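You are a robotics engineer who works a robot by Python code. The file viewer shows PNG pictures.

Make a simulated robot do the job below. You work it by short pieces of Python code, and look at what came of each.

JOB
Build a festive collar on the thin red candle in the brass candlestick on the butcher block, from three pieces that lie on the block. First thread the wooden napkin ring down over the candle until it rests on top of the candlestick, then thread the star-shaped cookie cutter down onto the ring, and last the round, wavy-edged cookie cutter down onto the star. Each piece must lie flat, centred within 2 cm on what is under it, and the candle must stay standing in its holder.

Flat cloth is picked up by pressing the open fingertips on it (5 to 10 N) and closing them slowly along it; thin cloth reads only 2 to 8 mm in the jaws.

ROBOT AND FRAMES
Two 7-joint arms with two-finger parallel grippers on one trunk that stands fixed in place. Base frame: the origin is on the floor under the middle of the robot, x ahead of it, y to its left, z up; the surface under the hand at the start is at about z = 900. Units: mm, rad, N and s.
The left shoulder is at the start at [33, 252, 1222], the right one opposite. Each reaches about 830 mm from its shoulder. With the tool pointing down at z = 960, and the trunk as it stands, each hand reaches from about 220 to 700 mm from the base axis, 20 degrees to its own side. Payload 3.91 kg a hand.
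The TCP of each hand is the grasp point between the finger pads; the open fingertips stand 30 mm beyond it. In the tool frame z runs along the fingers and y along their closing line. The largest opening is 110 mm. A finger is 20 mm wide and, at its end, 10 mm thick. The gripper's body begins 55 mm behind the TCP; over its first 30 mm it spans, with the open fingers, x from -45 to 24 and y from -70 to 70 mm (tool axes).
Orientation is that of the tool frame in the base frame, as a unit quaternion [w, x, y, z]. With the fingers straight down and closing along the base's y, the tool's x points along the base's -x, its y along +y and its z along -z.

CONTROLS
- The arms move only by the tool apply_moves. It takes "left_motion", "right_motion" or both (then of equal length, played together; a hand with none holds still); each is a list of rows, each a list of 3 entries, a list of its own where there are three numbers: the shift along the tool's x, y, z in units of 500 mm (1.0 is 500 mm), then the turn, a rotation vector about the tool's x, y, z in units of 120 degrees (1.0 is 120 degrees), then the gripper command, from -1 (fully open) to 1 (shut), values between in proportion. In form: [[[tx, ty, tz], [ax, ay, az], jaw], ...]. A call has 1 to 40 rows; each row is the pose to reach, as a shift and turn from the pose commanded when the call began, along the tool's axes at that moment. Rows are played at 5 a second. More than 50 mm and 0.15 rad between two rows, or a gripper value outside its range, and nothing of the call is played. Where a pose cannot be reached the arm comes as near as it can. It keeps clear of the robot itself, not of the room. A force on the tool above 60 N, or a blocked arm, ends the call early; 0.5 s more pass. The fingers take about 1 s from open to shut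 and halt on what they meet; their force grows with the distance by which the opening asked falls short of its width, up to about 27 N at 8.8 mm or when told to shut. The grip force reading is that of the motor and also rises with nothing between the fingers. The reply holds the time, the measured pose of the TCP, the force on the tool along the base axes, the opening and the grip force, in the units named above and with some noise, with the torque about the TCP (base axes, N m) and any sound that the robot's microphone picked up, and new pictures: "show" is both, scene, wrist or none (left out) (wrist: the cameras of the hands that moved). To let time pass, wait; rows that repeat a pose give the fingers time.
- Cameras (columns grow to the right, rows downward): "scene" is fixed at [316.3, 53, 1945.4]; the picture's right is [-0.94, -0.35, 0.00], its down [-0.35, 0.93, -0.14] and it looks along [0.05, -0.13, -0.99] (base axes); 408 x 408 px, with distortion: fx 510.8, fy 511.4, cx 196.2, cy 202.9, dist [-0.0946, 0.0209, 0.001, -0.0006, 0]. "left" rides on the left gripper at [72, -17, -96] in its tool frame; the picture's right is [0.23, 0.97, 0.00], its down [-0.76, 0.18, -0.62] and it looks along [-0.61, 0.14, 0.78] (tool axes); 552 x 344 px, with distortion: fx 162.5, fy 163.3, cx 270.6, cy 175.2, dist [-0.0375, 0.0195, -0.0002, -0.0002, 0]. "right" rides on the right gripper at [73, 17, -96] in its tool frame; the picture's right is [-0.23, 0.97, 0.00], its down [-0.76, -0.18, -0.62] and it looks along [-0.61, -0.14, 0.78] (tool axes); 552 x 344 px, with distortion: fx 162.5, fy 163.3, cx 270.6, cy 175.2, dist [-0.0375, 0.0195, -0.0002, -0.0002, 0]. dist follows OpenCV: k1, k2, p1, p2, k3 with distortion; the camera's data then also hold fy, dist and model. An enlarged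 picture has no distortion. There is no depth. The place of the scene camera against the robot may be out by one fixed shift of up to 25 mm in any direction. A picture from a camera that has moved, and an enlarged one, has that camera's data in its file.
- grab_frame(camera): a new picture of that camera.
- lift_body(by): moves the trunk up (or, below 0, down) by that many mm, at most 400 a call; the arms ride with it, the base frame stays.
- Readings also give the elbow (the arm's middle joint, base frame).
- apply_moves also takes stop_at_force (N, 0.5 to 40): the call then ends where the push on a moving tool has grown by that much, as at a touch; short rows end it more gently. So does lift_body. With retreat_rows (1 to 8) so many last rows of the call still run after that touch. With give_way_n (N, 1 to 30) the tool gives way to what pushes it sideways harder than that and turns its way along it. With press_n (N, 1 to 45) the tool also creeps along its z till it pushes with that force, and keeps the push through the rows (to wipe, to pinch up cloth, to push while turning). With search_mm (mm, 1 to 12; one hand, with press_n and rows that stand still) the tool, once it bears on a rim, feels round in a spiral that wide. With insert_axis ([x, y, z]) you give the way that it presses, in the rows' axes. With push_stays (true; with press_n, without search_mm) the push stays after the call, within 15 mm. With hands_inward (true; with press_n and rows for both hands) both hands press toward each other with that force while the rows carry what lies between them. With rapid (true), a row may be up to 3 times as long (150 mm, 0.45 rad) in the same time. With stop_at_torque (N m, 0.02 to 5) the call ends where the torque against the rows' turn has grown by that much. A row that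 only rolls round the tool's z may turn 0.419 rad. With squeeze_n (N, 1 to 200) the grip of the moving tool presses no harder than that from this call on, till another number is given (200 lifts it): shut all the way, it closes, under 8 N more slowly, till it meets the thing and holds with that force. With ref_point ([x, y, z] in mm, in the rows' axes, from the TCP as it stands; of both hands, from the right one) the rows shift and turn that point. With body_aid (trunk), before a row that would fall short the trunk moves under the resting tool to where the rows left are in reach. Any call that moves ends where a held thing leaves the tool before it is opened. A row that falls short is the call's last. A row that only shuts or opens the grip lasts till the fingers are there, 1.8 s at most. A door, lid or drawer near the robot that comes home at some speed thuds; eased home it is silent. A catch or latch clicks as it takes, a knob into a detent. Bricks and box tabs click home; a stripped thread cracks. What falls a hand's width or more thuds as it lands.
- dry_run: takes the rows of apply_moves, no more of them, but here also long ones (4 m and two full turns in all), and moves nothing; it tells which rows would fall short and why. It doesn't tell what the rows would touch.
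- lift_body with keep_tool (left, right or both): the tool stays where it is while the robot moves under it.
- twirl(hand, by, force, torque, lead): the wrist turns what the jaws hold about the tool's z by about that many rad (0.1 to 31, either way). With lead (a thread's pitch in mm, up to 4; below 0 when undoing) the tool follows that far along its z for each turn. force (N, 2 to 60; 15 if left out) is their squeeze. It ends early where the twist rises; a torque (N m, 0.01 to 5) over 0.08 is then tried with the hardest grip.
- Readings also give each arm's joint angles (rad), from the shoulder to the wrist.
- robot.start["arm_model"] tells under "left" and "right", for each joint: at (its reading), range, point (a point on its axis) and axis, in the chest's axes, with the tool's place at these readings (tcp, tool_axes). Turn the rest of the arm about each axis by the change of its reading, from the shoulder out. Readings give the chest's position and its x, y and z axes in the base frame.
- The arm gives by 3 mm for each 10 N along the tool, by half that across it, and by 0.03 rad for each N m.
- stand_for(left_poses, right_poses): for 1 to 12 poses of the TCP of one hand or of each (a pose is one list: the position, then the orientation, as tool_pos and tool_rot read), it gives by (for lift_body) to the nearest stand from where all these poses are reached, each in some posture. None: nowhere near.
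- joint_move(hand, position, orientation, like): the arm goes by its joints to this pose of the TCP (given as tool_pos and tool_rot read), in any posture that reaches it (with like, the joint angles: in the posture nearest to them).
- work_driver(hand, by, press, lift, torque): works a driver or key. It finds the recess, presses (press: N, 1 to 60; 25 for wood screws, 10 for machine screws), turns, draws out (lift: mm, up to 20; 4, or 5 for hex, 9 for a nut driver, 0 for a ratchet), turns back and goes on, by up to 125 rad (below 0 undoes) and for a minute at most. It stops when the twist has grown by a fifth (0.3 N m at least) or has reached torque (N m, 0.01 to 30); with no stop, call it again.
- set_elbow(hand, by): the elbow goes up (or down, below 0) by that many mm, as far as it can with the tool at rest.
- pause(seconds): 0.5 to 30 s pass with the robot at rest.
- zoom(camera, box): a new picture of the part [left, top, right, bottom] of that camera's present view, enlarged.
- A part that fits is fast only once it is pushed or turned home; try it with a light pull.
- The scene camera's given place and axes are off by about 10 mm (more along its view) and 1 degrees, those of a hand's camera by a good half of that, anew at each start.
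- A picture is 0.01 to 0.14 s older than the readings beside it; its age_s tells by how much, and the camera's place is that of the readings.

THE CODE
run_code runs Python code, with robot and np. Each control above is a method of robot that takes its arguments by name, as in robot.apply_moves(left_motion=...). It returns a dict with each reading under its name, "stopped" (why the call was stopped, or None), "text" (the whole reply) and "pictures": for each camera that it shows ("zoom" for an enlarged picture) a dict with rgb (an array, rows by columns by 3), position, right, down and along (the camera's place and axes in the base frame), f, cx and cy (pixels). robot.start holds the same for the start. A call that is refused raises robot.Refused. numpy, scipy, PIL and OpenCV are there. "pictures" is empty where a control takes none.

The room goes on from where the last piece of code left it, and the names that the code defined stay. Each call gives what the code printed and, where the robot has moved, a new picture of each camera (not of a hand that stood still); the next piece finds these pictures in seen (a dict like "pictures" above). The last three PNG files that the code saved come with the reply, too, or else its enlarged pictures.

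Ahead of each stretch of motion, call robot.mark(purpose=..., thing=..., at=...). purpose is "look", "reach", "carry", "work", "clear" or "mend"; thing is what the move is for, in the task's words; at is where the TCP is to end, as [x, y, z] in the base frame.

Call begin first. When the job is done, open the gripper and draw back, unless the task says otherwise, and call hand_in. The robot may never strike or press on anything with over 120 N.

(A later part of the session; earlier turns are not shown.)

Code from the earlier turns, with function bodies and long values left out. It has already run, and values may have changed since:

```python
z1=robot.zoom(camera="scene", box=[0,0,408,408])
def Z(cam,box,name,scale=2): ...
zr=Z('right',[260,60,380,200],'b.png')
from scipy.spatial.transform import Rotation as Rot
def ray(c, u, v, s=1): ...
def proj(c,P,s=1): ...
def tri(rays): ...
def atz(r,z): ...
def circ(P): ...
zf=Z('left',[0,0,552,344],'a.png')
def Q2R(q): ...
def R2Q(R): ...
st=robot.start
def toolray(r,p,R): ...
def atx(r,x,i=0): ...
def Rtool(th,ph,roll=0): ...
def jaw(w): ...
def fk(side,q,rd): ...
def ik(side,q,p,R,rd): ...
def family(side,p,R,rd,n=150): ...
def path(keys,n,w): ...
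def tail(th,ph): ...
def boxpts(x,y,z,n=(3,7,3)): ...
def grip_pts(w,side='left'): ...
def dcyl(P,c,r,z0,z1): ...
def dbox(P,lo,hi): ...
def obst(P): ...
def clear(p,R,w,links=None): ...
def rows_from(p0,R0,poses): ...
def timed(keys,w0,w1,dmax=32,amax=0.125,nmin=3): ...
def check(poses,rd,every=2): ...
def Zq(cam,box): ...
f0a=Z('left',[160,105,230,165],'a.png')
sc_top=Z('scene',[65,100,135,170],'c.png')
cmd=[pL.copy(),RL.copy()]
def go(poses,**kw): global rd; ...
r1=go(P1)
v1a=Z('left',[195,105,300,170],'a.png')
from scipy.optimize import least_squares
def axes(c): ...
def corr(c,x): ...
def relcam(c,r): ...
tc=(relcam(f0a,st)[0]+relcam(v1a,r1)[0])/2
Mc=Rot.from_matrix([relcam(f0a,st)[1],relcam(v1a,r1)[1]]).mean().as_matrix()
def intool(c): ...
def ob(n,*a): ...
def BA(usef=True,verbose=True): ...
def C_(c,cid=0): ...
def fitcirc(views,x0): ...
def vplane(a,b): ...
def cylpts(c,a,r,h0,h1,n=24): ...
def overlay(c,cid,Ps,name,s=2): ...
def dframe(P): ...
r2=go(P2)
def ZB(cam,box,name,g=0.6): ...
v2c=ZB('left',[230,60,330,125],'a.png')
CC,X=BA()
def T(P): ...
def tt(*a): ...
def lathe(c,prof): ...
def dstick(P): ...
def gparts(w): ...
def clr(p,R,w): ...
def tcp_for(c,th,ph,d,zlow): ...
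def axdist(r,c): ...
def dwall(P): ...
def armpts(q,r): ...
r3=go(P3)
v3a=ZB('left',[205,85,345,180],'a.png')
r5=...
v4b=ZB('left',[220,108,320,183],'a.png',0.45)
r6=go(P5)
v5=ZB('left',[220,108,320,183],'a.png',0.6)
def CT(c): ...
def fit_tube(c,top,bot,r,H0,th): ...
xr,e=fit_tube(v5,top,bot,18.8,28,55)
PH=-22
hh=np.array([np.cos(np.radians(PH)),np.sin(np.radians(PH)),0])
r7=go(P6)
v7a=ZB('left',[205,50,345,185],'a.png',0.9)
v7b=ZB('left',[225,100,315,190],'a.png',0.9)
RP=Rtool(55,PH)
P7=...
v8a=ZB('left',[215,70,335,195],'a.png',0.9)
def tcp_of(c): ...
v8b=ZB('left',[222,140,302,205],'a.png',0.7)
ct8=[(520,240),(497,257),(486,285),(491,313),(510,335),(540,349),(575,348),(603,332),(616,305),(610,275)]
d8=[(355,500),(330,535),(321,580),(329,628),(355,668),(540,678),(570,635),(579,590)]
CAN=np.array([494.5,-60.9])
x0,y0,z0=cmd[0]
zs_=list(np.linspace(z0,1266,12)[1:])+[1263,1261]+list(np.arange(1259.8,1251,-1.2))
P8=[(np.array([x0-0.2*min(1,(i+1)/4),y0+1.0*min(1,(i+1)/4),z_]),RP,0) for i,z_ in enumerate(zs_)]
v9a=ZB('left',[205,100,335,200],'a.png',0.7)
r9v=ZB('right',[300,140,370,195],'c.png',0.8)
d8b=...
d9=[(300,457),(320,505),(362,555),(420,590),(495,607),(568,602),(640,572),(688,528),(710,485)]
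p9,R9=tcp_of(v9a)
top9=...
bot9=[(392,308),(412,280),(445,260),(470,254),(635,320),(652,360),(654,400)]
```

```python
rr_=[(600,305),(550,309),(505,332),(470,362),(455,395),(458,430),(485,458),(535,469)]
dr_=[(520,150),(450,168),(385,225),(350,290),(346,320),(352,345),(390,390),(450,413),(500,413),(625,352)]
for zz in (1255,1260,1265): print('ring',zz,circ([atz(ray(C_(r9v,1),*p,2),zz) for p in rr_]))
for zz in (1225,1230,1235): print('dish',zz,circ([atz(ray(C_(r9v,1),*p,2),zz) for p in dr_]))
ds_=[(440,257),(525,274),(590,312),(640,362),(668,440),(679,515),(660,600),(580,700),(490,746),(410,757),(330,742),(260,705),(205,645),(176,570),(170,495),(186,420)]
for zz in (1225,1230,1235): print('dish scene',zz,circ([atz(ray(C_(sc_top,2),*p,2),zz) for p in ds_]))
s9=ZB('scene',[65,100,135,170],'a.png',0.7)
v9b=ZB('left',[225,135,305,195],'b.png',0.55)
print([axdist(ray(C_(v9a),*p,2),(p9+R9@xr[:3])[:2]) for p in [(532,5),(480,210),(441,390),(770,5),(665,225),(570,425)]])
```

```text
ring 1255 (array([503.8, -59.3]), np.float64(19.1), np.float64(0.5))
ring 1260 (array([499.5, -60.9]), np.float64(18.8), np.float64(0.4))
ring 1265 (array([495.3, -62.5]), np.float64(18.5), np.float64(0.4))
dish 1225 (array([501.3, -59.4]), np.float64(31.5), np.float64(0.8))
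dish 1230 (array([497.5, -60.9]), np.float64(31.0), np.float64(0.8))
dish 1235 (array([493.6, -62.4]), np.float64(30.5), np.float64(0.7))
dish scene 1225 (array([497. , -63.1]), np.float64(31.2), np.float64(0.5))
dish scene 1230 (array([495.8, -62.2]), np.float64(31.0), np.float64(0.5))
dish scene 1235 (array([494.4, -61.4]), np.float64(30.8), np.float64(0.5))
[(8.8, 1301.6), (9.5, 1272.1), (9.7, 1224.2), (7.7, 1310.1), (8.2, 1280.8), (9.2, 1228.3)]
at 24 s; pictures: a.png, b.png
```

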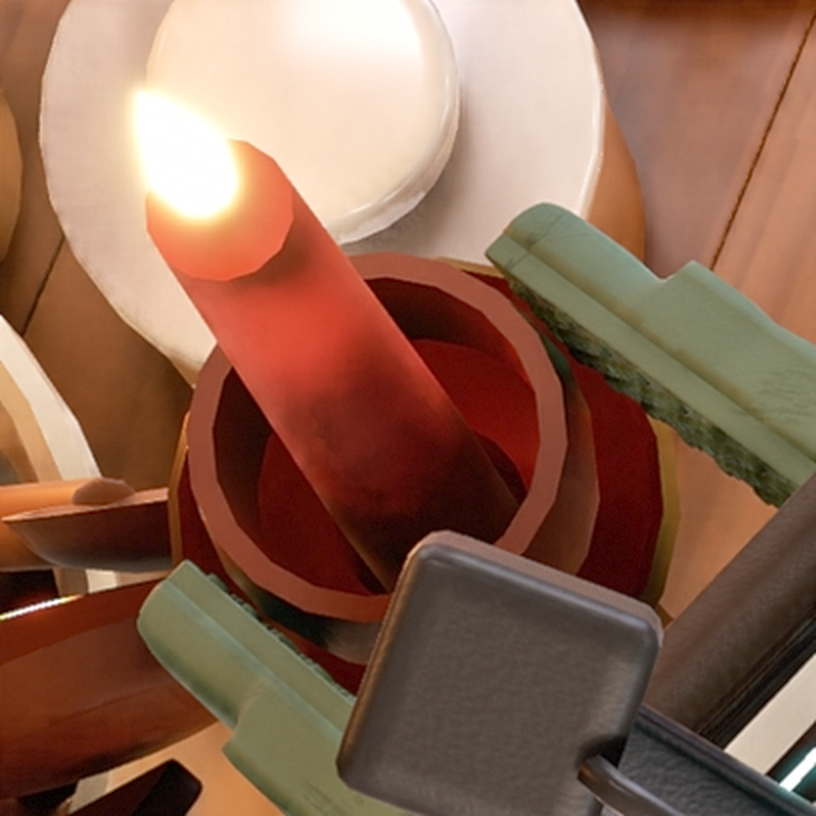

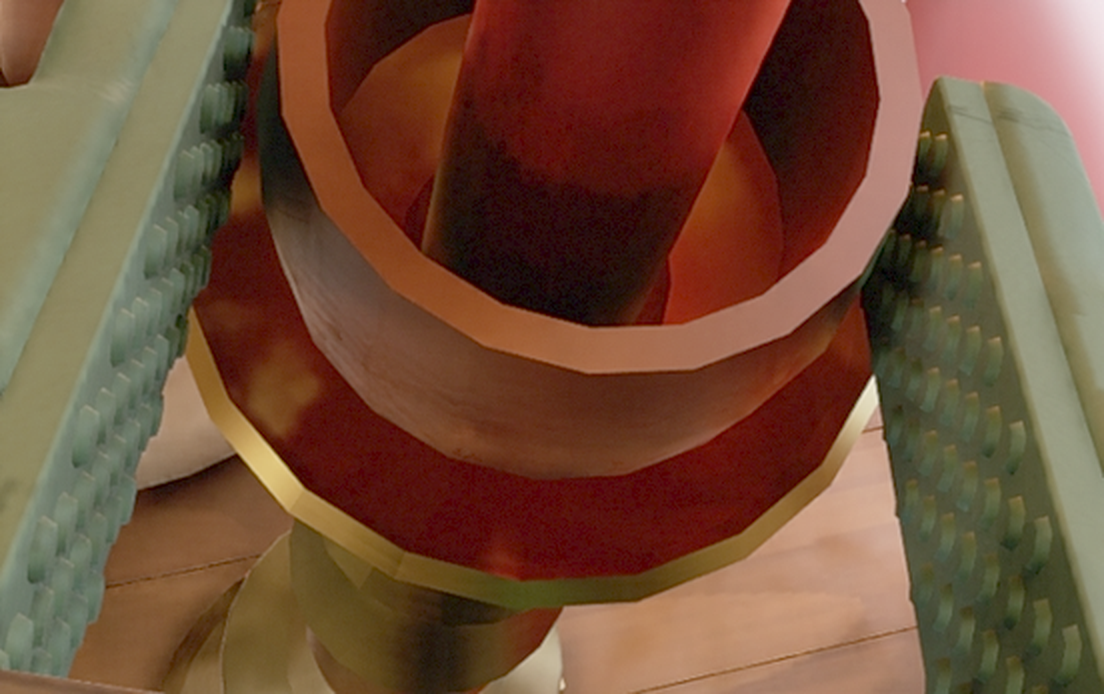

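```python
cmd[0]=np.array([P8[-1][0][0],P8[-1][0][1],1263.8]);cmd[1]=RP
P9=[(cmd[0]-[0,0,0.8*i],RP,0) for i in range(1,11)]
r10=go(P9,stop_at_force=3)
v10=ZB('left',[225,135,305,195],'b.png',0.55);print(tcp_of(v10)[0])
```

```text
clock: 25.7
left_tool_pos: [475.2, -51.9, 1264.2]
left_tool_rot: [0.089, 0.872, -0.167, 0.452]
left_contact_force: [-0.3, -0.3, 0.8]
left_wrist_torque: [0.07, 0.01, 0.01]
left_finger_gap: 48.6
left_grasp_force: 12.6
left_joint angles: [2.457, 0.272, -1.705, 1.93, -1.979, 1.169, 1.482]
left_elbow: [309.4, 312.3, 1401.7]
right_tool_pos: [321.0, -172.5, 1445.1]
right_tool_rot: [0.0, 0.0, 1.0, 0.0]
right_contact_force: [0.6, -0.7, -1.2]
right_wrist_torque: [0.04, 0.01, -0.01]
right_finger_gap: 109.7
right_grasp_force: 0.1
right_joint angles: [2.936, 0.55, -1.747, 1.494, -0.646, 2.012, -2.061]
right_elbow: [178.0, -401.1, 1479.2]
left joints allow a turn about the tool's z of: [4.712, -2.269]
trunk travel left (down, up): [-475.0, 39.0]
chest position: [14.6, 0.6, 1227.5]
chest axes: [[0.96, 0.0, -0.2799], [0.0, 1.0, 0.0], [0.2799, 0.0, 0.96]]
stopped in row 4 (left hand): the force on the tool changed by as much as was asked; the commanded pose now lies on the row's line, as far along as the tool got
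aim [ 475.5  -51.3 1255.8] rot err [-0.0029  0.0041  0.0033]
[ 473.81201899  -53.29879544 1263.19866525]
at 26 s; pictures: scene, b.png
```

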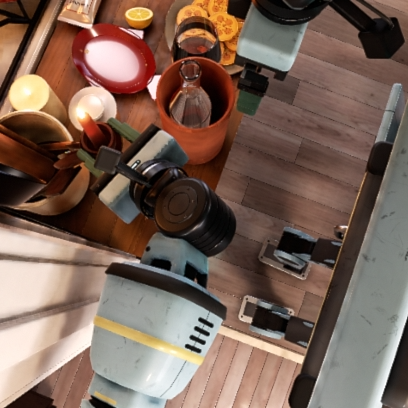

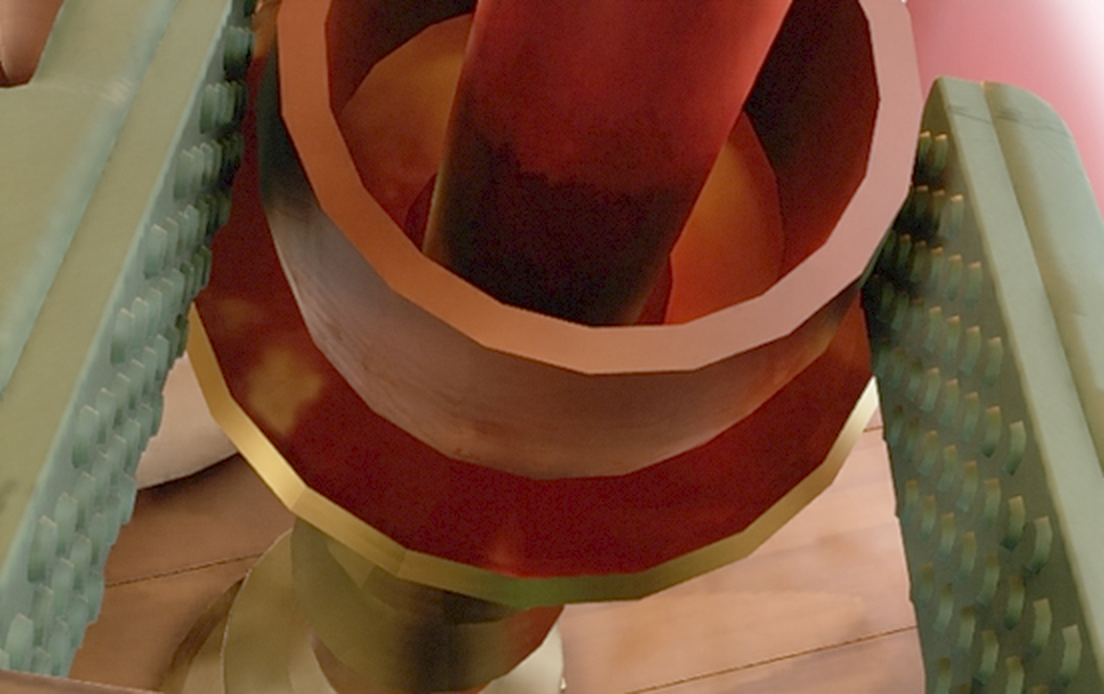

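```python
cmd[0]=np.array([P8[-1][0][0],P8[-1][0][1],1264.0]);cmd[1]=RP
STAR=np.mean([X[f's{i}'] for i in range(5,10)],0);print(STAR,[round(np.degrees(np.arctan2(*(X[f's{i}']-STAR)[[1,0]])),1) for i in range(5,10)])
PS=-36.5;hs=np.array([np.cos(np.radians(PS)),np.sin(np.radians(PS)),0])
G2,RG2=tcp_for(STAR,45,PS,-7,902.5);pre2=G2-12*hs+[0,0,42];print(G2,pre2)
c0=cmd[0].copy()
Prel=[(c0,RP,56),(c0,RP,66),(c0,RP,66)]
Pout=timed([[0,*c0,55,PH,0],[0.12,*(c0-30*hh+[0,0,6]),55,PH,0],[0.28,*(c0-78*hh+[0,0,-4]),55,PH-1,0],[0.55,374,-38,1150,50,-30,0],[1,*pre2,45,PS,0]],66,66,dmax=28)
q=rd['left_joint angles']
for p,R,w in Pout+[(G2,RG2,66)]:
    q,e,P=ik('left',q,p,R,rd);c_=clr(p,R,w)
    print(p.round(),int(c_['stick']),int(c_['stickf']),int(c_['wavyu']),clear(p,R,w),[int(dframe(a)) for a in armpts(q,rd)],q[3:].round(2))
print(robot.dry_run(left_motion=rows_from(cmd[0],cmd[1],Pout+[(G2,RG2,66)]))['text'])
```

```text
[390.7341137  -85.8910482  920.33242151] [np.float64(-179.1), np.float64(108.5), np.float64(35.5), np.float64(-34.9), np.float64(-107.9)]
[373.73886293 -73.31522418 930.78427125] [364.0925806  -66.17735073 972.78427125]
[ 466.  -48. 1267.] 75 10 341 {'frame': 41, 'stick': 17, 'candle': 21, 'cooler': 92, 'block': 344, 'rhand': 58} [92, 66, 45] [ 1.96 -1.97  1.18  1.49]
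[ 446.  -40. 1270.] 94 19 343 {'frame': 42, 'stick': 24, 'candle': 28, 'cooler': 96, 'block': 346, 'rhand': 65} [100, 78, 58] [ 2.03 -1.96  1.21  1.53]
[ 422.  -29. 1267.] 114 36 340 {'frame': 40, 'stick': 39, 'candle': 47, 'cooler': 103, 'block': 343, 'rhand': 79} [110, 93, 75] [ 2.13 -1.95  1.24  1.58]
[ 399.  -22. 1256.] 127 49 330 {'frame': 50, 'stick': 52, 'candle': 68, 'cooler': 106, 'block': 332, 'rhand': 91} [115, 103, 86] [ 2.22 -1.96  1.26  1.64]
[ 389.  -26. 1232.] 121 52 307 {'frame': 59, 'stick': 52, 'candle': 73, 'cooler': 90, 'block': 308, 'rhand': 96} [108, 99, 85] [ 2.26 -2.    1.25  1.68]
[ 383.  -29. 1206.] 116 62 283 {'frame': 64, 'stick': 54, 'candle': 78, 'cooler': 70, 'block': 282, 'rhand': 104} [99, 93, 82] [ 2.29 -2.05  1.24  1.71]
[ 378.  -33. 1180.] 113 66 259 {'frame': 68, 'stick': 65, 'candle': 91, 'cooler': 55, 'block': 255, 'rhand': 115} [89, 86, 77] [ 2.31 -2.11  1.23  1.74]
[ 374.  -37. 1154.] 104 67 234 {'frame': 71, 'stick': 66, 'candle': 108, 'cooler': 41, 'block': 229, 'rhand': 130} [79, 76, 72] [ 2.33 -2.17  1.22  1.76]
[ 372.  -41. 1128.] 91 66 209 {'frame': 75, 'stick': 65, 'candle': 108, 'cooler': 38, 'block': 202, 'rhand': 148} [70, 67, 67] [ 2.33 -2.24  1.21  1.78]
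[ 370.  -45. 1101.] 84 66 183 {'frame': 78, 'stick': 65, 'candle': 105, 'cooler': 35, 'block': 176, 'rhand': 168} [61, 58, 62] [ 2.33 -2.31  1.21  1.8 ]
[ 368.  -50. 1075.] 85 63 158 {'frame': 81, 'stick': 63, 'candle': 104, 'cooler': 33, 'block': 149, 'rhand': 190} [54, 51, 57] [ 2.31 -2.38  1.2   1.82]
[ 366.  -54. 1049.] 91 53 133 {'frame': 85, 'stick': 52, 'candle': 108, 'cooler': 30, 'block': 122, 'rhand': 213} [48, 45, 53] [ 2.29 -2.45  1.19  1.83]
[ 365.  -58. 1022.] 89 53 107 {'frame': 89, 'stick': 51, 'candle': 119, 'cooler': 27, 'block': 96, 'rhand': 232} [42, 41, 51] [ 2.27 -2.51  1.18  1.84]
[364. -62. 998.] 87 63 83 {'frame': 92, 'stick': 55, 'candle': 133, 'cooler': 33, 'block': 71, 'rhand': 250} [37, 37, 50] [ 2.23 -2.57  1.17  1.85]
[364. -65. 981.] 86 64 67 {'frame': 94, 'stick': 63, 'candle': 143, 'cooler': 31, 'block': 54, 'rhand': 263} [33, 36, 49] [ 2.21 -2.61  1.17  1.85]
[364. -66. 973.] 86 59 59 {'frame': 95, 'stick': 57, 'candle': 148, 'cooler': 30, 'block': 46, 'rhand': 269} [32, 35, 49] [ 2.19 -2.63  1.16  1.86]
[374. -73. 931.] 71 24 16 {'frame': 95, 'stick': 22, 'candle': 169, 'cooler': 19, 'block': 4, 'rhand': 304} [26, 31, 45] [ 2.09 -2.72  1.13  1.87]
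every row is in reach
at 26 s; pictures: scene
```

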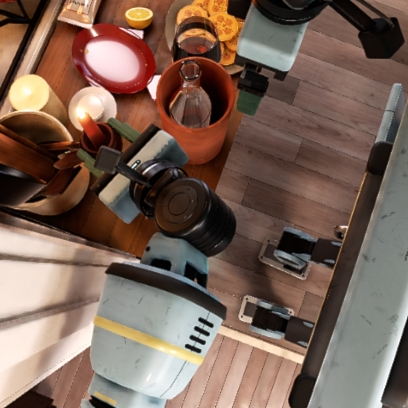

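```python
z1p=z1['pictures']['zoom']
print('cooler',fitcirc([(1,zr,[(170,325),(200,255),(290,220),(370,252),(407,335),(385,390),(200,400)]),(2,z1p,[(2*a,2*b) for a,b in [(157,95),(168,69),(196,58),(236,95),(225,125),(198,136)]]),(0,zf,[(118,125),(140,95),(215,112),(265,165),(273,215),(245,240)])],[410,-198,1130,70]))
robot.mark(purpose="clear",thing="wooden napkin ring",at=(c0-78*hh).round().tolist())
Pb=timed([[0,*c0,55,PH,0],[0.4,*(c0-30*hh+[0,0,6]),55,PH,0],[1,*(c0-76*hh+[0,0,2]),55,PH-1,0]],66,66,dmax=22)
r11=go(Prel+Pb)
v11=ZB('left',[225,50,335,150],'a.png',0.7);s11=ZB('scene',[65,100,135,170],'b.png',0.7);r11v=ZB('right',[280,70,370,195],'c.png',0.8)
```

```text
cooler (array([ 408.3, -203.1, 1144.7,   63.5]), np.float64(5.54))
clock: 28.3
left_tool_pos: [406.5, -24.5, 1265.5]
left_tool_rot: [0.092, 0.87, -0.178, 0.451]
left_contact_force: [0.9, 0.4, -0.3]
left_wrist_torque: [-0.02, 0.03, -0.01]
left_finger_gap: 66.2
left_grasp_force: 0.0
left_joint angles: [2.534, 0.36, -1.649, 2.18, -1.934, 1.253, 1.604]
left_elbow: [285.9, 341.7, 1419.1]
right_tool_pos: [321.1, -172.4, 1445.2]
right_tool_rot: [0.0, 0.0, 1.0, 0.0]
right_contact_force: [0.4, 0.3, 1.4]
right_wrist_torque: [-0.02, 0.02, 0.0]
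right_finger_gap: 109.7
right_grasp_force: 0.0
right_joint angles: [2.937, 0.55, -1.747, 1.494, -0.646, 2.012, -2.061]
right_elbow: [178.0, -401.1, 1479.2]
left joints allow a turn about the tool's z of: [4.712, -1.745]
trunk travel left (down, up): [-475.0, 39.0]
chest position: [15.0, 0.4, 1225.2]
chest axes: [[0.9598, 0.0, -0.2805], [0.0, 1.0, -0.0001], [0.2805, 0.0001, 0.9598]]
aim [ 405.1  -22.9 1266. ] rot err [ 0.0018  0.0031 -0.002 ]
at 28 s; pictures: scene, left, a.png, b.png, c.png
```

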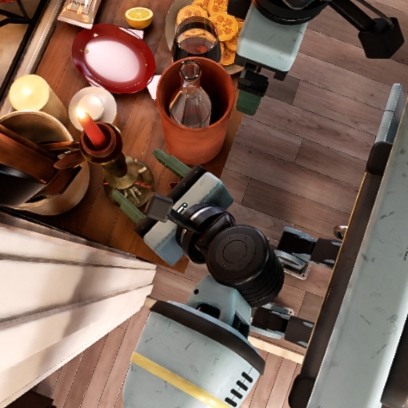

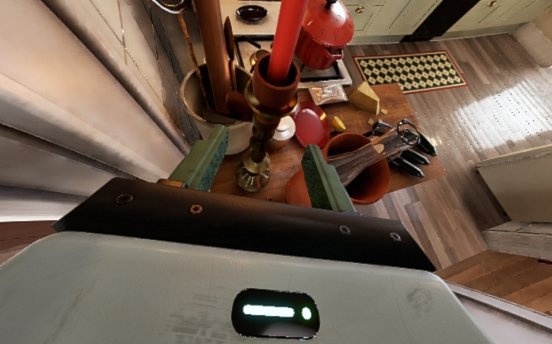

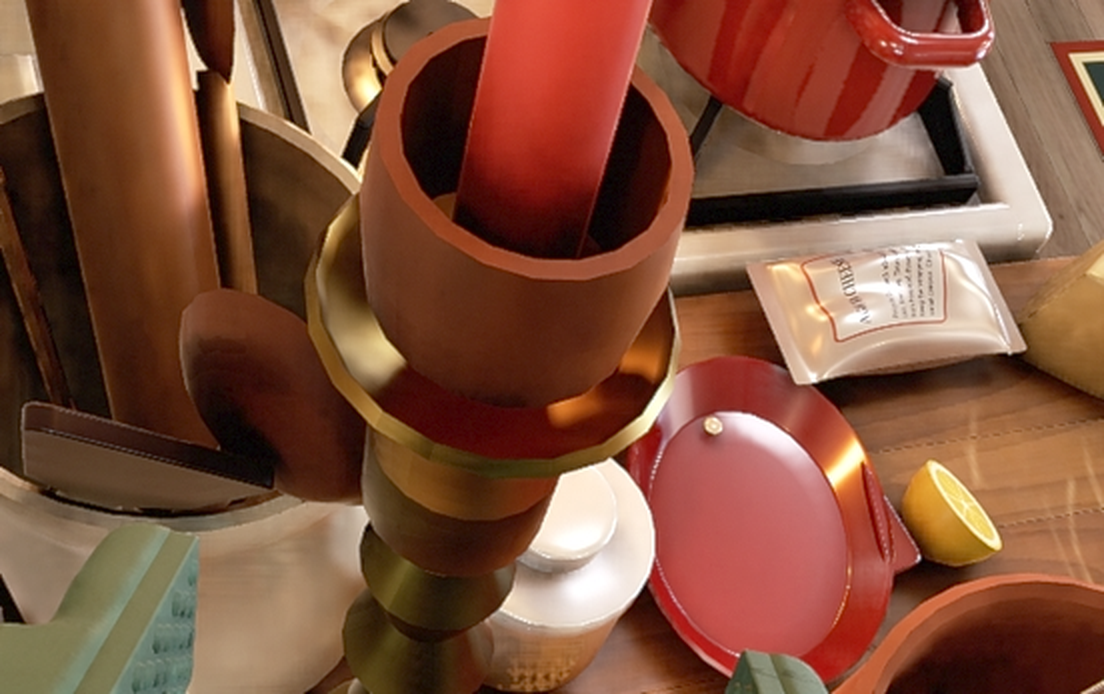

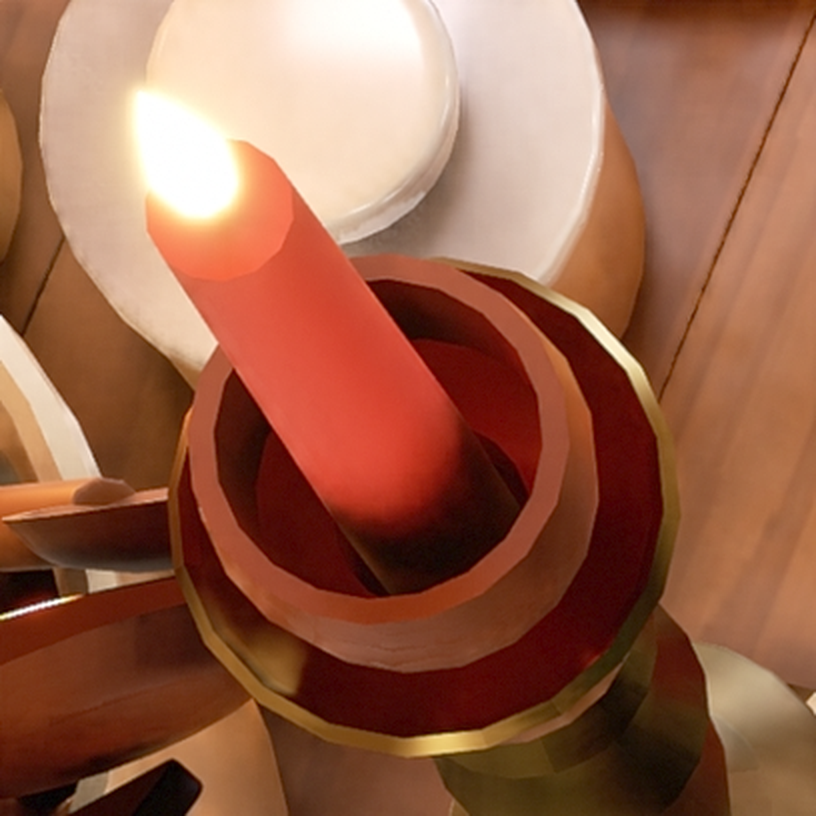

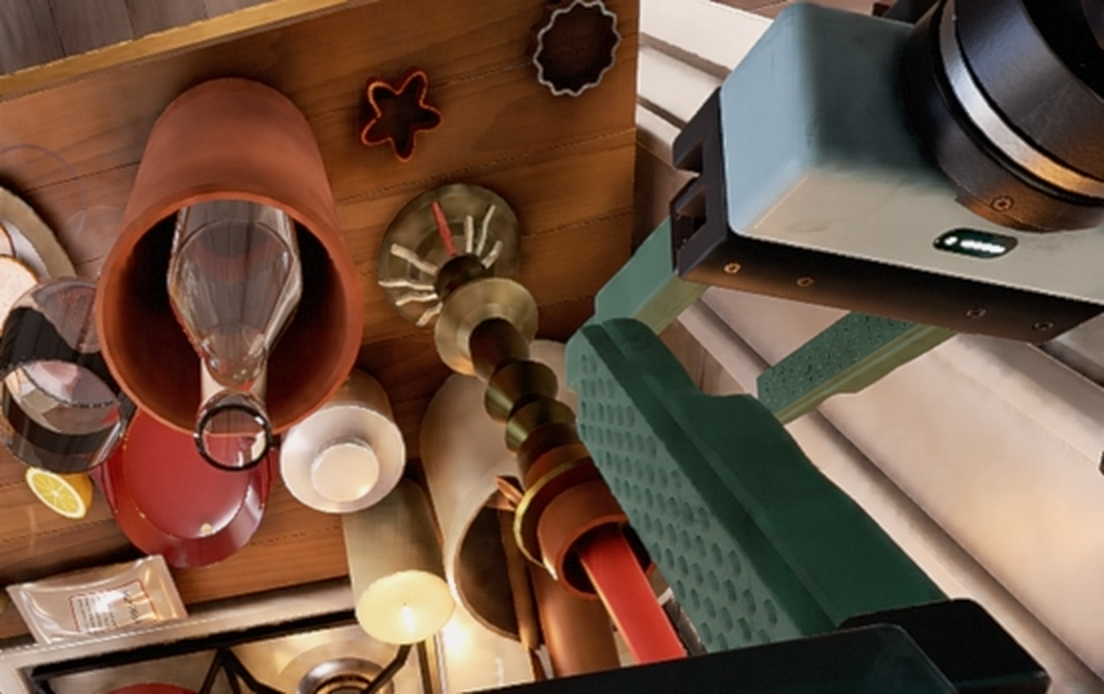

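```python
robot.mark(purpose="reach",thing="star-shaped cookie cutter",at=G2.round().tolist())
P12=timed([[0,*cmd[0],55,PH-1,0],[0.4,376,-38,1150,50,-30,0],[1,*pre2,45,PS,0]],66,66,dmax=32)
r12=go(P12)
v12=ZB('left',[215,105,325,195],'a.png',0.6);r12v=ZB('right',[270,55,360,125],'b.png',0.8)
print(tcp_of(v12)[0])
```

```text
clock: 31.1
left_tool_pos: [363.3, -67.9, 972.8]
left_tool_rot: [0.118, 0.877, -0.29, 0.364]
left_contact_force: [-0.1, 0.5, 0.0]
left_wrist_torque: [-0.03, 0.0, -0.03]
left_finger_gap: 66.2
left_grasp_force: 0.0
left_joint angles: [1.988, 0.106, -2.072, 2.194, -2.621, 1.173, 1.845]
left_elbow: [366.0, 262.8, 1250.5]
right_tool_pos: [321.3, -172.5, 1445.0]
right_tool_rot: [0.0, 0.0, 1.0, 0.0]
right_contact_force: [0.1, 0.7, -0.8]
right_wrist_torque: [0.01, 0.04, 0.0]
right_finger_gap: 109.7
right_grasp_force: 0.0
right_joint angles: [2.936, 0.55, -1.749, 1.496, -0.646, 2.012, -2.061]
right_elbow: [179.4, -399.4, 1485.0]
left joints allow a turn about the tool's z of: [1.222, -1.92]
trunk travel left (down, up): [-475.0, 39.0]
chest position: [14.9, 0.3, 1225.7]
chest axes: [[0.9602, 0.0, -0.2792], [0.0, 1.0, 0.0], [0.2792, 0.0, 0.9602]]
aim [364.1 -66.2 972.8] rot err [ 0.0033 -0.0025  0.0001]
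[361.56989548 -68.47369227 973.11741184]
at 31 s; pictures: scene, left, a.png, b.png
```

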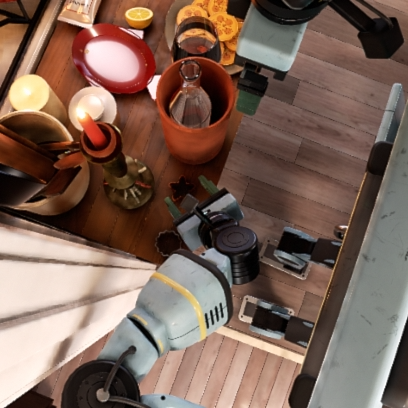

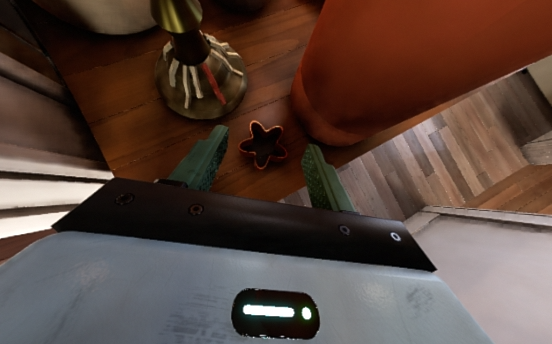

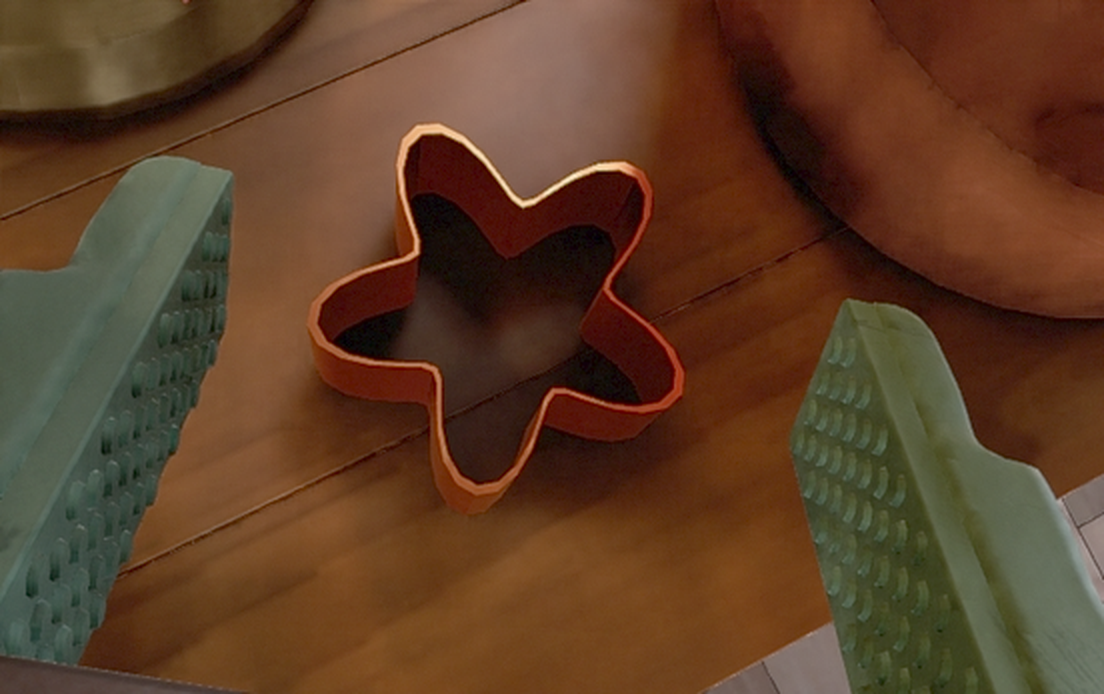

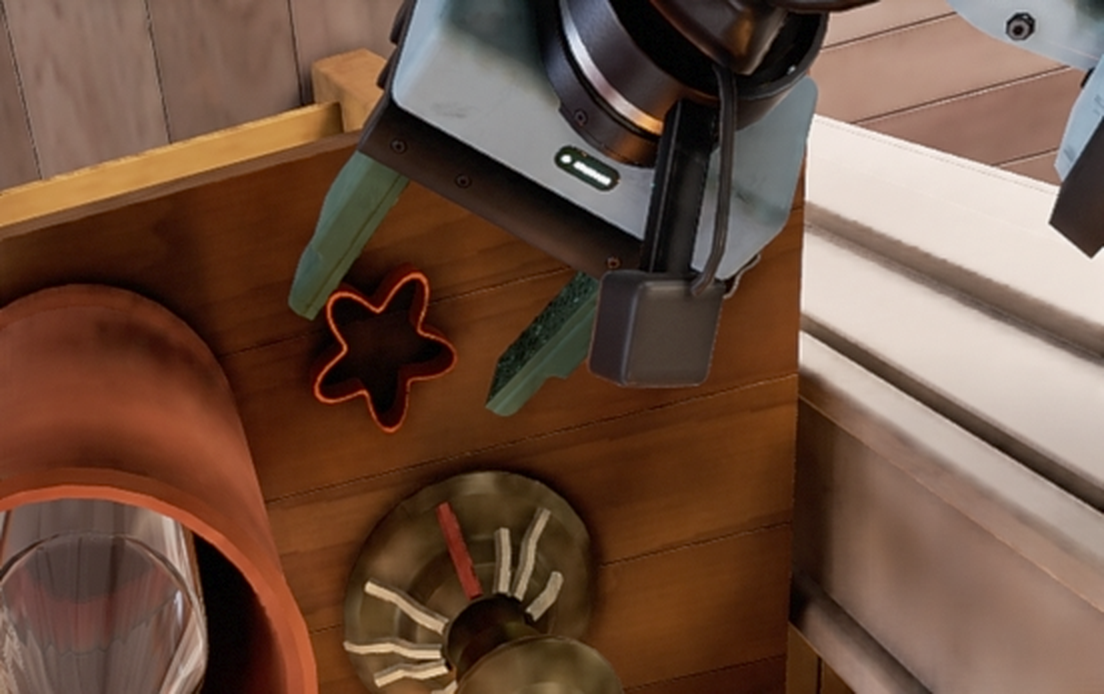

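```python
for r_,c in [(st,f0a),(r1,v1a),(r2,v2c),(r3,v3a),(r5,v4b),(r6,v5),(r7,v7b),(r10,v10),(r11,v11),(r12,v12)]:
    a,b=relcam(c,r_);print(a.round(1),Rot.from_matrix(Mc.T@b).as_rotvec().round(4))
si={'s8':(525,205),'s9':(608,288),'s5':(551,392),'s6':(436,369),'s7':(416,256)}
tips=[(424,128),(638,171),(680,390),(480,492),(312,321)]
for zz in (918,921,924):
    Pn=np.array([atz(ray(C_(v12),*p,2),zz) for p in si.values()]);c=Pn.mean(0);Pt=np.array([atz(ray(C_(v12),*p,2),zz) for p in tips])
    print(zz,c,np.linalg.norm(Pn-c,axis=1).round(1),np.degrees(np.arctan2(*(Pn-c)[:,[1,0]].T)).round(1),np.linalg.norm(Pt-c,axis=1).round(1),np.degrees(np.arctan2(*(Pt-c)[:,[1,0]].T)).round(1))
print('height',axdist(ray(C_(v12),508,257,2),atz(ray(C_(v12),525,207,2),921)[:2]))
```

```text
[ 72.8 -17.9 -96.4] [-0.0007 -0.0003  0.0001]
[ 71.9 -17.8 -96.9] [ 0.0007  0.0003 -0.0001]
[ 70.8 -18.9 -97.1] [-0.002   0.0013 -0.001 ]
[ 72.6 -18.2 -96.2] [-0.0023  0.0013 -0.0008]
[ 70.8 -17.4 -97. ] [-0.003   0.0005  0.0006]
[ 71.3 -17.5 -98.2] [-0.0012 -0.0005  0.0003]
[ 72.4 -17.7 -95.5] [-0.0008  0.0019  0.0017]
[ 71.3 -16.2 -96.6] [-0.0021  0.0013  0.0013]
[ 70.  -17.3 -97.2] [-0.0012  0.0015 -0.0017]
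[ 72.3 -16.4 -97.3] [-0.005  -0.0002 -0.001 ]
918 [388.54 -86.9  918.  ] [14.3 14.5 14.  14.1 14.2] [ -36.9 -107.   178.4  107.9   37.9] [27.3 27.4 27.3 27.2 27.2] [  -1.3  -70.3 -142.8  144.8   71. ]
921 [387.86 -86.22 921.  ] [14.  14.2 13.9 13.8 13.9] [ -36.7 -107.   178.7  108.    37.7] [26.8 27.  26.8 26.8 26.7] [  -1.2  -70.2 -142.9  144.8   70.9]
924 [387.2  -85.52 924.  ] [13.8 14.  13.6 13.6 13.7] [ -36.7 -107.   178.7  108.    37.9] [26.3 26.4 26.3 26.3 26.2] [  -1.3  -70.3 -142.9  144.9   70.8]
height (0.1, 899.5)
at 31 s; pictures: none, as the robot has not moved
```

```python
def CM(c):  # camera placed by the commanded pose
    d=CT(c);d=dict(d);d['position']=cmd[0]+cmd[1]@d['position']
    for k in ('right','down','along'): d[k]=cmd[1]@d[k]
    return d
Pn=np.array([atz(ray(CM(v12),*p,2),921) for p in si.values()]);print(Pn.mean(0))
STAR=(Pn.mean(0)+[389.3,-86,921])/2
G2,RG2=tcp_for(STAR,45,-36,-6.5,903.5);print(G2)
P13=timed([[0,*cmd[0],45,PS,0],[0.6,*(G2-2.5*hs+[0,0,16]),45,-36,0],[1,*G2,45,-36,0]],66,66,dmax=11)
r13=go(P13)
v13=ZB('left',[215,105,325,195],'a.png',0.6)
```

```text
[390.44 -84.16 921.  ]
[373.17016148 -72.9468571  931.78427125]
clock: 32.5
left_tool_pos: [374.5, -74.9, 930.7]
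left_tool_rot: [0.116, 0.88, -0.286, 0.362]
left_contact_force: [0.0, -0.4, -0.6]
left_wrist_torque: [-0.01, 0.03, 0.04]
left_finger_gap: 66.2
left_grasp_force: 0.2
left_joint angles: [1.895, 0.073, -2.129, 2.096, -2.71, 1.147, 1.861]
left_elbow: [367.7, 252.6, 1221.0]
right_tool_pos: [320.7, -172.5, 1445.7]
right_tool_rot: [0.001, 0.0, 1.0, 0.0]
right_contact_force: [0.5, 0.6, 0.9]
right_wrist_torque: [0.02, 0.0, -0.02]
right_finger_gap: 109.7
right_grasp_force: 0.0
right_joint angles: [2.934, 0.55, -1.749, 1.496, -0.646, 2.011, -2.063]
right_elbow: [179.4, -399.4, 1485.0]
left joints allow a turn about the tool's z of: [1.222, -1.745]
trunk travel left (down, up): [-475.0, 39.0]
chest position: [14.6, -0.1, 1226.7]
chest axes: [[0.9607, 0.0, -0.2775], [0.0, 1.0, 0.0001], [0.2775, -0.0001, 0.9607]]
aim [373.2 -72.9 931.8] rot err [0.0058 0.003  0.0011]
at 33 s; pictures: scene, left, a.png
```

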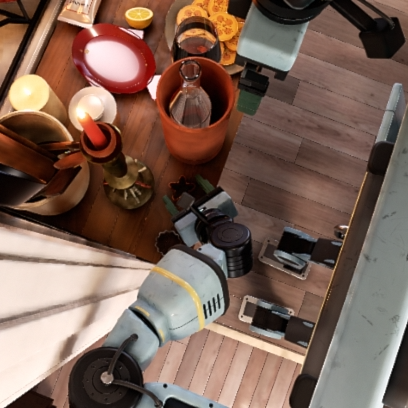

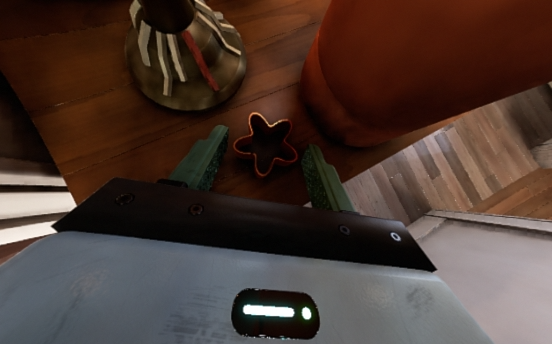

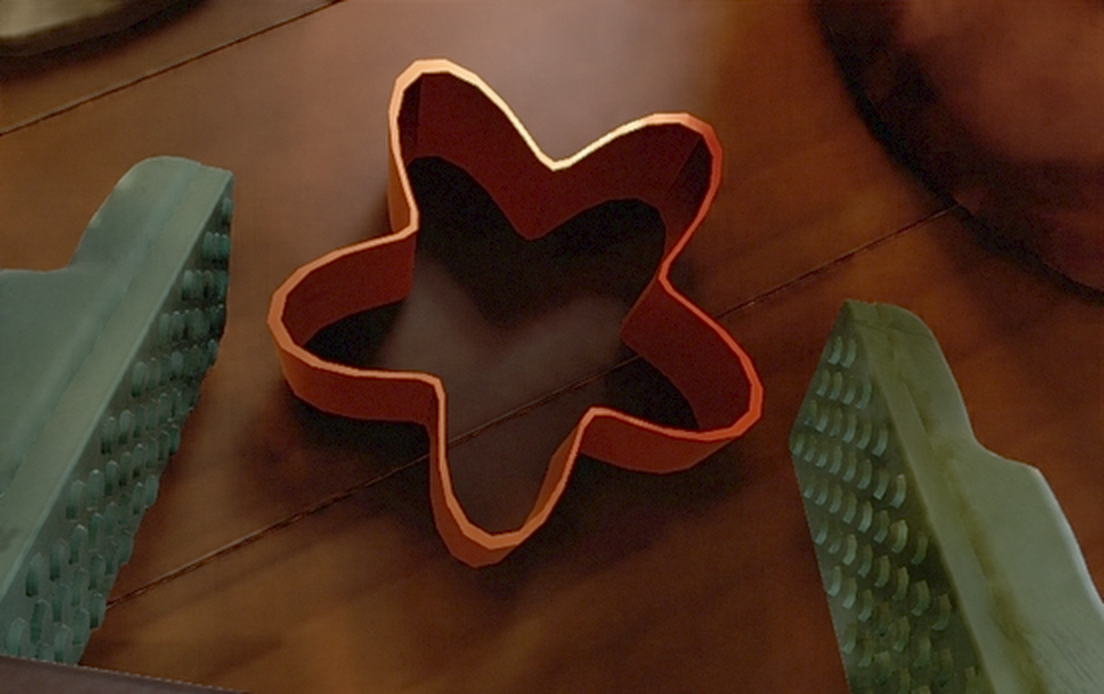

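```python
r14=go([(G2,RG2,0)],squeeze_n=12)
v14=ZB('left',[215,105,325,195],'a.png',0.6)
```

```text
clock: 33.7
left_tool_pos: [372.6, -73.9, 931.8]
left_tool_rot: [0.117, 0.879, -0.286, 0.362]
left_contact_force: [-0.9, 0.1, -0.5]
left_mean force: [-0.05, 0.08, -0.07]
left_wrist_torque: [0.01, 0.01, 0.0]
left_finger_gap: 53.2
left_grasp_force: 10.9
left_joint angles: [1.895, 0.073, -2.129, 2.096, -2.71, 1.148, 1.861]
left_elbow: [369.5, 251.2, 1220.7]
right_tool_pos: [321.1, -172.5, 1445.1]
right_tool_rot: [0.0, 0.0, 1.0, 0.0]
right_contact_force: [-0.6, 0.6, 0.3]
right_mean force: [0.03, -0.14, -0.13]
right_wrist_torque: [0.03, 0.0, -0.05]
right_finger_gap: 109.7
right_grasp_force: 0.1
right_joint angles: [2.934, 0.55, -1.749, 1.496, -0.646, 2.011, -2.061]
right_elbow: [179.4, -399.4, 1485.0]
left joints allow a turn about the tool's z of: [1.222, -1.745]
trunk travel left (down, up): [-475.0, 39.0]
chest position: [14.8, 0.0, 1226.3]
chest axes: [[0.9604, 0.0, -0.2786], [0.0, 1.0, 0.0], [0.2786, 0.0, 0.9604]]
aim [373.2 -72.9 931.8] rot err [ 0.0038  0.0028 -0.0002]
at 34 s; pictures: scene, left, a.png
```

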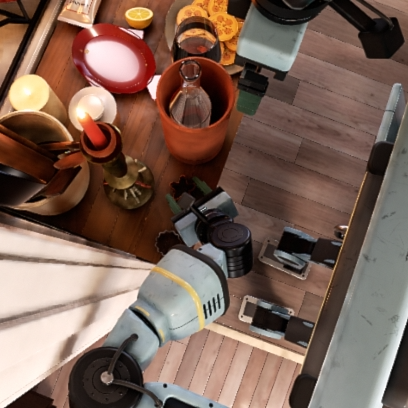

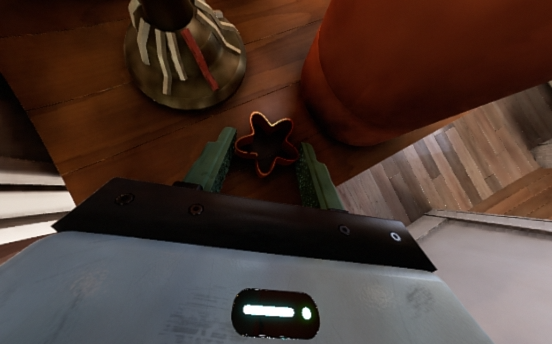

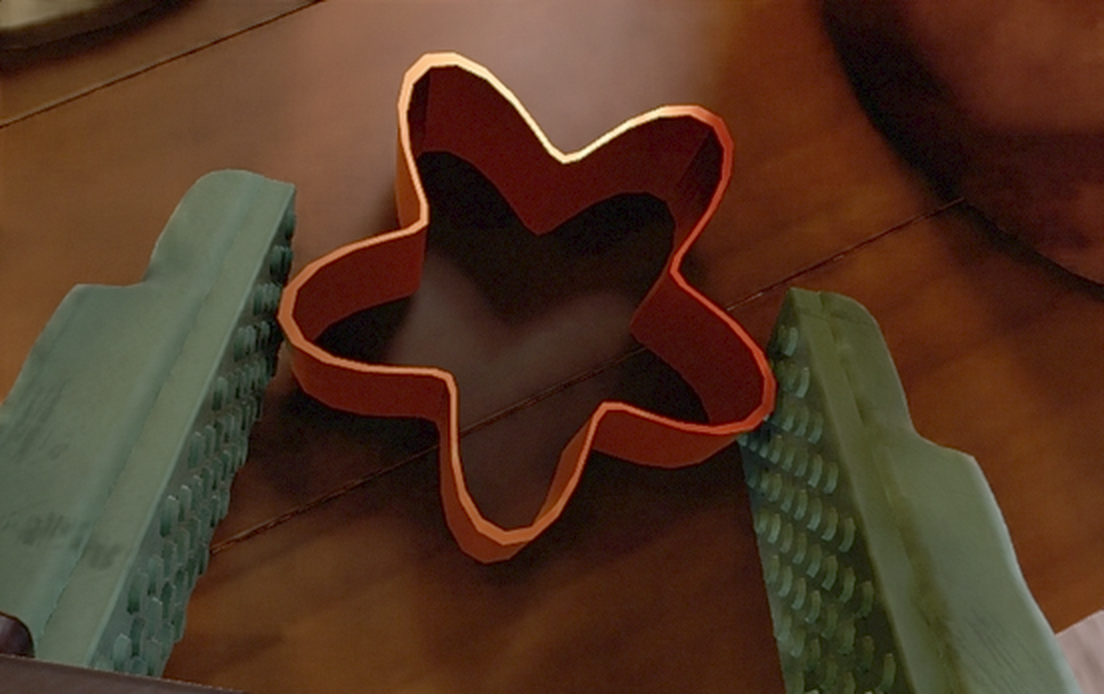

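```python
def fit_star(c,inner,tips,th,bot=None):
    # order: far notch, then clockwise in the picture
    Rb=Rtool(th,0).T;cam=CT(c)
    ai=np.radians([0,-72,-144,144,72]);at=np.radians([36,-36,-108,180,108])
    Mi=np.c_[13.95*np.cos(ai),13.95*np.sin(ai),np.zeros(5)];Mt=np.c_[26.85*np.cos(at),26.85*np.sin(at),np.zeros(5)]
    def f(x):
        R=Rb@Rot.from_rotvec(x[3:6]).as_matrix();r=[]
        for M,ps,w in ((Mi,inner,1),(Mt,tips,0.6)):
            for m,p in zip(M,ps):
                if p is not None: r+=list(w*(proj(cam,x[:3]+R@m,2)[0]-p))
        if bot is not None: r+=list(proj(cam,x[:3]+R@(Mi[0]+[-0.5,0,-21.5]),2)[0]-bot)
        return r+list(x[3:5]*200)
    s=least_squares(f,[10,0,20,0,0,0]);return s.x,np.abs(s.fun).max()
xs,e=fit_star(v14,[(567,159),(676,271),(604,406),(447,375),(423,224)],[(436,58),(715,120),(768,407),(510,539),(284,308)],45,(541,234))
print(xs.round(3),e,(cmd[0]+cmd[1]@xs[:3]).round(1))
# candle in the 'commanded' frame, from the ring's descent
c8=P7[-1][0];d=dict(CT(v8a));d['position']=c8+RP@d['position']
for k in ('right','down','along'): d[k]=RP@d[k]
print([ (zz,circ([atz(ray(d,*p,2),zz) for p in ct8])) for zz in (1346,1348)],'ring placed',c0+RP@xr[:3])
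PH2=-26;RP2=Rtool(45,PH2);h2=np.array([np.cos(np.radians(PH2)),np.sin(np.radians(PH2)),0])
CANc=np.array([495.5,-59.6]);off2=RP2@xs[:3];top2=np.array([*CANc,1360+21.5])-off2;print(off2,top2)
P15=timed([[0,*G2,45,-36,0],[0.07,*(G2+[-1,3,35]),45,-35,0],[0.4,378,-42,1150,45,-30,0],[0.66,400,-24,1310,45,PH2,0],[0.84,*(top2-48*h2+[0,0,2]),45,PH2,0],[0.93,*(top2-19*h2+[0,0,6]),45,PH2,0],[1,*top2,45,PH2,0]],0,0,dmax=30)
q=rd['left_joint angles']
for p,R,w in P15+[(top2-[0,0,100],RP2,0)]:
    q,e,P=ik('left',q,p,R,rd);pc=cylpts(p+R@xs[:3],np.array([0,0,1.]),28,0,-22)
    o=obst(pc);print(p.round(),'piece',int(dstick(pc)),int(o['candle']),int(o['cooler']),clear(p,R,53),[int(dframe(a)) for a in armpts(q,rd)])
print(robot.dry_run(left_motion=rows_from(cmd[0],cmd[1],P15+[(top2-[0,0,100],RP2,0)]))['text'])
```

```text
[ 7.454  0.063 22.621 -0.005 -0.002  0.002] 4.0866110223670145 [390.3 -85.5 921.1]
[(1346, (array([496.5, -60. ]), np.float64(7.6), np.float64(0.2))), (1348, (array([495.2, -59.3]), np.float64(7.5), np.float64(0.2)))] ring placed [ 495.4         -59.6        1261.75262853]
[ 19.08636855  -9.37880151 -10.72452609] [ 476.41363145  -50.22119849 1392.22452609]
[373. -72. 943.] piece 28 295 23 {'frame': 95, 'stick': 33, 'candle': 161, 'cooler': 23, 'block': 17, 'rhand': 292} [27, 31, 46]
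[372. -70. 967.] piece 40 273 25 {'frame': 94, 'stick': 49, 'candle': 147, 'cooler': 25, 'block': 40, 'rhand': 271} [30, 32, 47]
[372. -66. 995.] piece 58 245 29 {'frame': 92, 'stick': 51, 'candle': 128, 'cooler': 28, 'block': 69, 'rhand': 246} [35, 35, 47]
[ 373.  -62. 1024.] piece 45 217 25 {'frame': 88, 'stick': 46, 'candle': 110, 'cooler': 23, 'block': 97, 'rhand': 221} [40, 38, 48]
[ 374.  -57. 1053.] piece 43 189 30 {'frame': 84, 'stick': 48, 'candle': 97, 'cooler': 27, 'block': 126, 'rhand': 198} [45, 42, 49]
[ 375.  -53. 1081.] piece 46 162 35 {'frame': 80, 'stick': 60, 'candle': 91, 'cooler': 32, 'block': 155, 'rhand': 176} [53, 48, 53]
[ 376.  -48. 1110.] piece 53 135 40 {'frame': 76, 'stick': 61, 'candle': 92, 'cooler': 36, 'block': 183, 'rhand': 153} [62, 57, 57]
[ 377.  -44. 1139.] piece 52 110 44 {'frame': 72, 'stick': 61, 'candle': 93, 'cooler': 39, 'block': 212, 'rhand': 131} [72, 67, 62]
[ 379.  -40. 1168.] piece 50 86 48 {'frame': 68, 'stick': 62, 'candle': 93, 'cooler': 47, 'block': 241, 'rhand': 111} [83, 77, 67]
[ 382.  -36. 1196.] piece 47 66 59 {'frame': 64, 'stick': 56, 'candle': 82, 'cooler': 65, 'block': 269, 'rhand': 95} [94, 84, 72]
[ 385.  -31. 1225.] piece 36 54 80 {'frame': 59, 'stick': 51, 'candle': 72, 'cooler': 85, 'block': 298, 'rhand': 85} [104, 92, 77]
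[ 389.  -28. 1253.] piece 31 51 104 {'frame': 55, 'stick': 51, 'candle': 70, 'cooler': 107, 'block': 327, 'rhand': 80} [114, 99, 81]
[ 394.  -25. 1282.] piece 31 47 117 {'frame': 50, 'stick': 64, 'candle': 68, 'cooler': 111, 'block': 355, 'rhand': 62} [121, 105, 82]
[ 400.  -24. 1310.] piece 50 42 122 {'frame': 45, 'stick': 81, 'candle': 65, 'cooler': 120, 'block': 384, 'rhand': 49} [127, 108, 82]
[ 407.  -24. 1339.] piece 75 35 132 {'frame': 41, 'stick': 100, 'candle': 59, 'cooler': 132, 'block': 412, 'rhand': 37} [130, 110, 80]
[ 416.  -26. 1366.] piece 101 27 146 {'frame': 38, 'stick': 121, 'candle': 53, 'cooler': 146, 'block': 440, 'rhand': 31} [131, 109, 77]
[ 429.  -28. 1392.] piece 126 19 162 {'frame': 35, 'stick': 142, 'candle': 52, 'cooler': 161, 'block': 465, 'rhand': 32} [128, 104, 70]
[ 453.  -39. 1398.] piece 133 20 165 {'frame': 33, 'stick': 144, 'candle': 39, 'cooler': 163, 'block': 471, 'rhand': 33} [116, 88, 53]
[ 469.  -47. 1396.] piece 131 20 163 {'frame': 34, 'stick': 142, 'candle': 29, 'cooler': 160, 'block': 469, 'rhand': 33} [106, 77, 41]
[ 476.  -50. 1392.] piece 127 21 161 {'frame': 34, 'stick': 138, 'candle': 24, 'cooler': 158, 'block': 465, 'rhand': 33} [102, 72, 35]
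[ 476.  -50. 1292.] piece 27 16 117 {'frame': 34, 'stick': 38, 'candle': 14, 'cooler': 105, 'block': 365, 'rhand': 48} [92, 58, 26]
every row is in reach
at 34 s; pictures: scene
```

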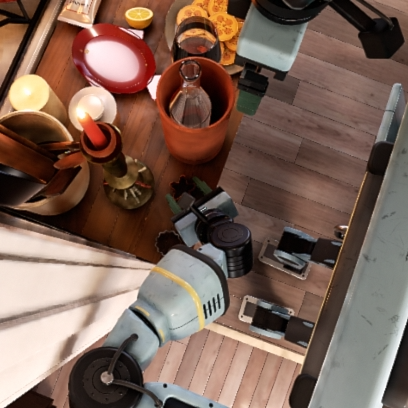

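```python
robot.mark(purpose="carry",thing="star-shaped cookie cutter",at=[476,-50,1294])
r15=go(P15)
v15=ZB('left',[215,105,325,195],'a.png',1.0);s15=ZB('scene',[45,85,125,165],'b.png',1)
```

```text
clock: 38.2
left_tool_pos: [478.5, -49.8, 1390.9]
left_tool_rot: [0.087, 0.9, -0.209, 0.372]
left_contact_force: [-0.3, -0.6, -0.2]
left_wrist_torque: [0.01, -0.03, -0.02]
left_finger_gap: 53.3
left_grasp_force: 9.5
left_joint angles: [2.559, 0.22, -1.506, 1.513, -1.506, 1.321, 0.949]
left_elbow: [284.2, 294.2, 1439.4]
right_tool_pos: [321.2, -172.5, 1445.1]
right_tool_rot: [0.0, 0.0, 1.0, 0.0]
right_contact_force: [0.0, -0.3, 0.3]
right_wrist_torque: [-0.01, -0.03, 0.0]
right_finger_gap: 109.7
right_grasp_force: 0.0
right_joint angles: [2.937, 0.55, -1.752, 1.496, -0.644, 2.009, -2.065]
right_elbow: [175.6, -399.3, 1486.3]
left joints allow a turn about the tool's z of: [3.84, -2.094]
trunk travel left (down, up): [-475.0, 39.0]
chest position: [14.9, 0.0, 1226.4]
chest axes: [[0.9604, 0.0, -0.2785], [0.0, 1.0, 0.0], [0.2785, 0.0, 0.9604]]
aim [ 476.4  -50.2 1392.2] rot err [-0.0004  0.0016 -0.003 ]
at 38 s; pictures: scene, left, a.png, b.png
```

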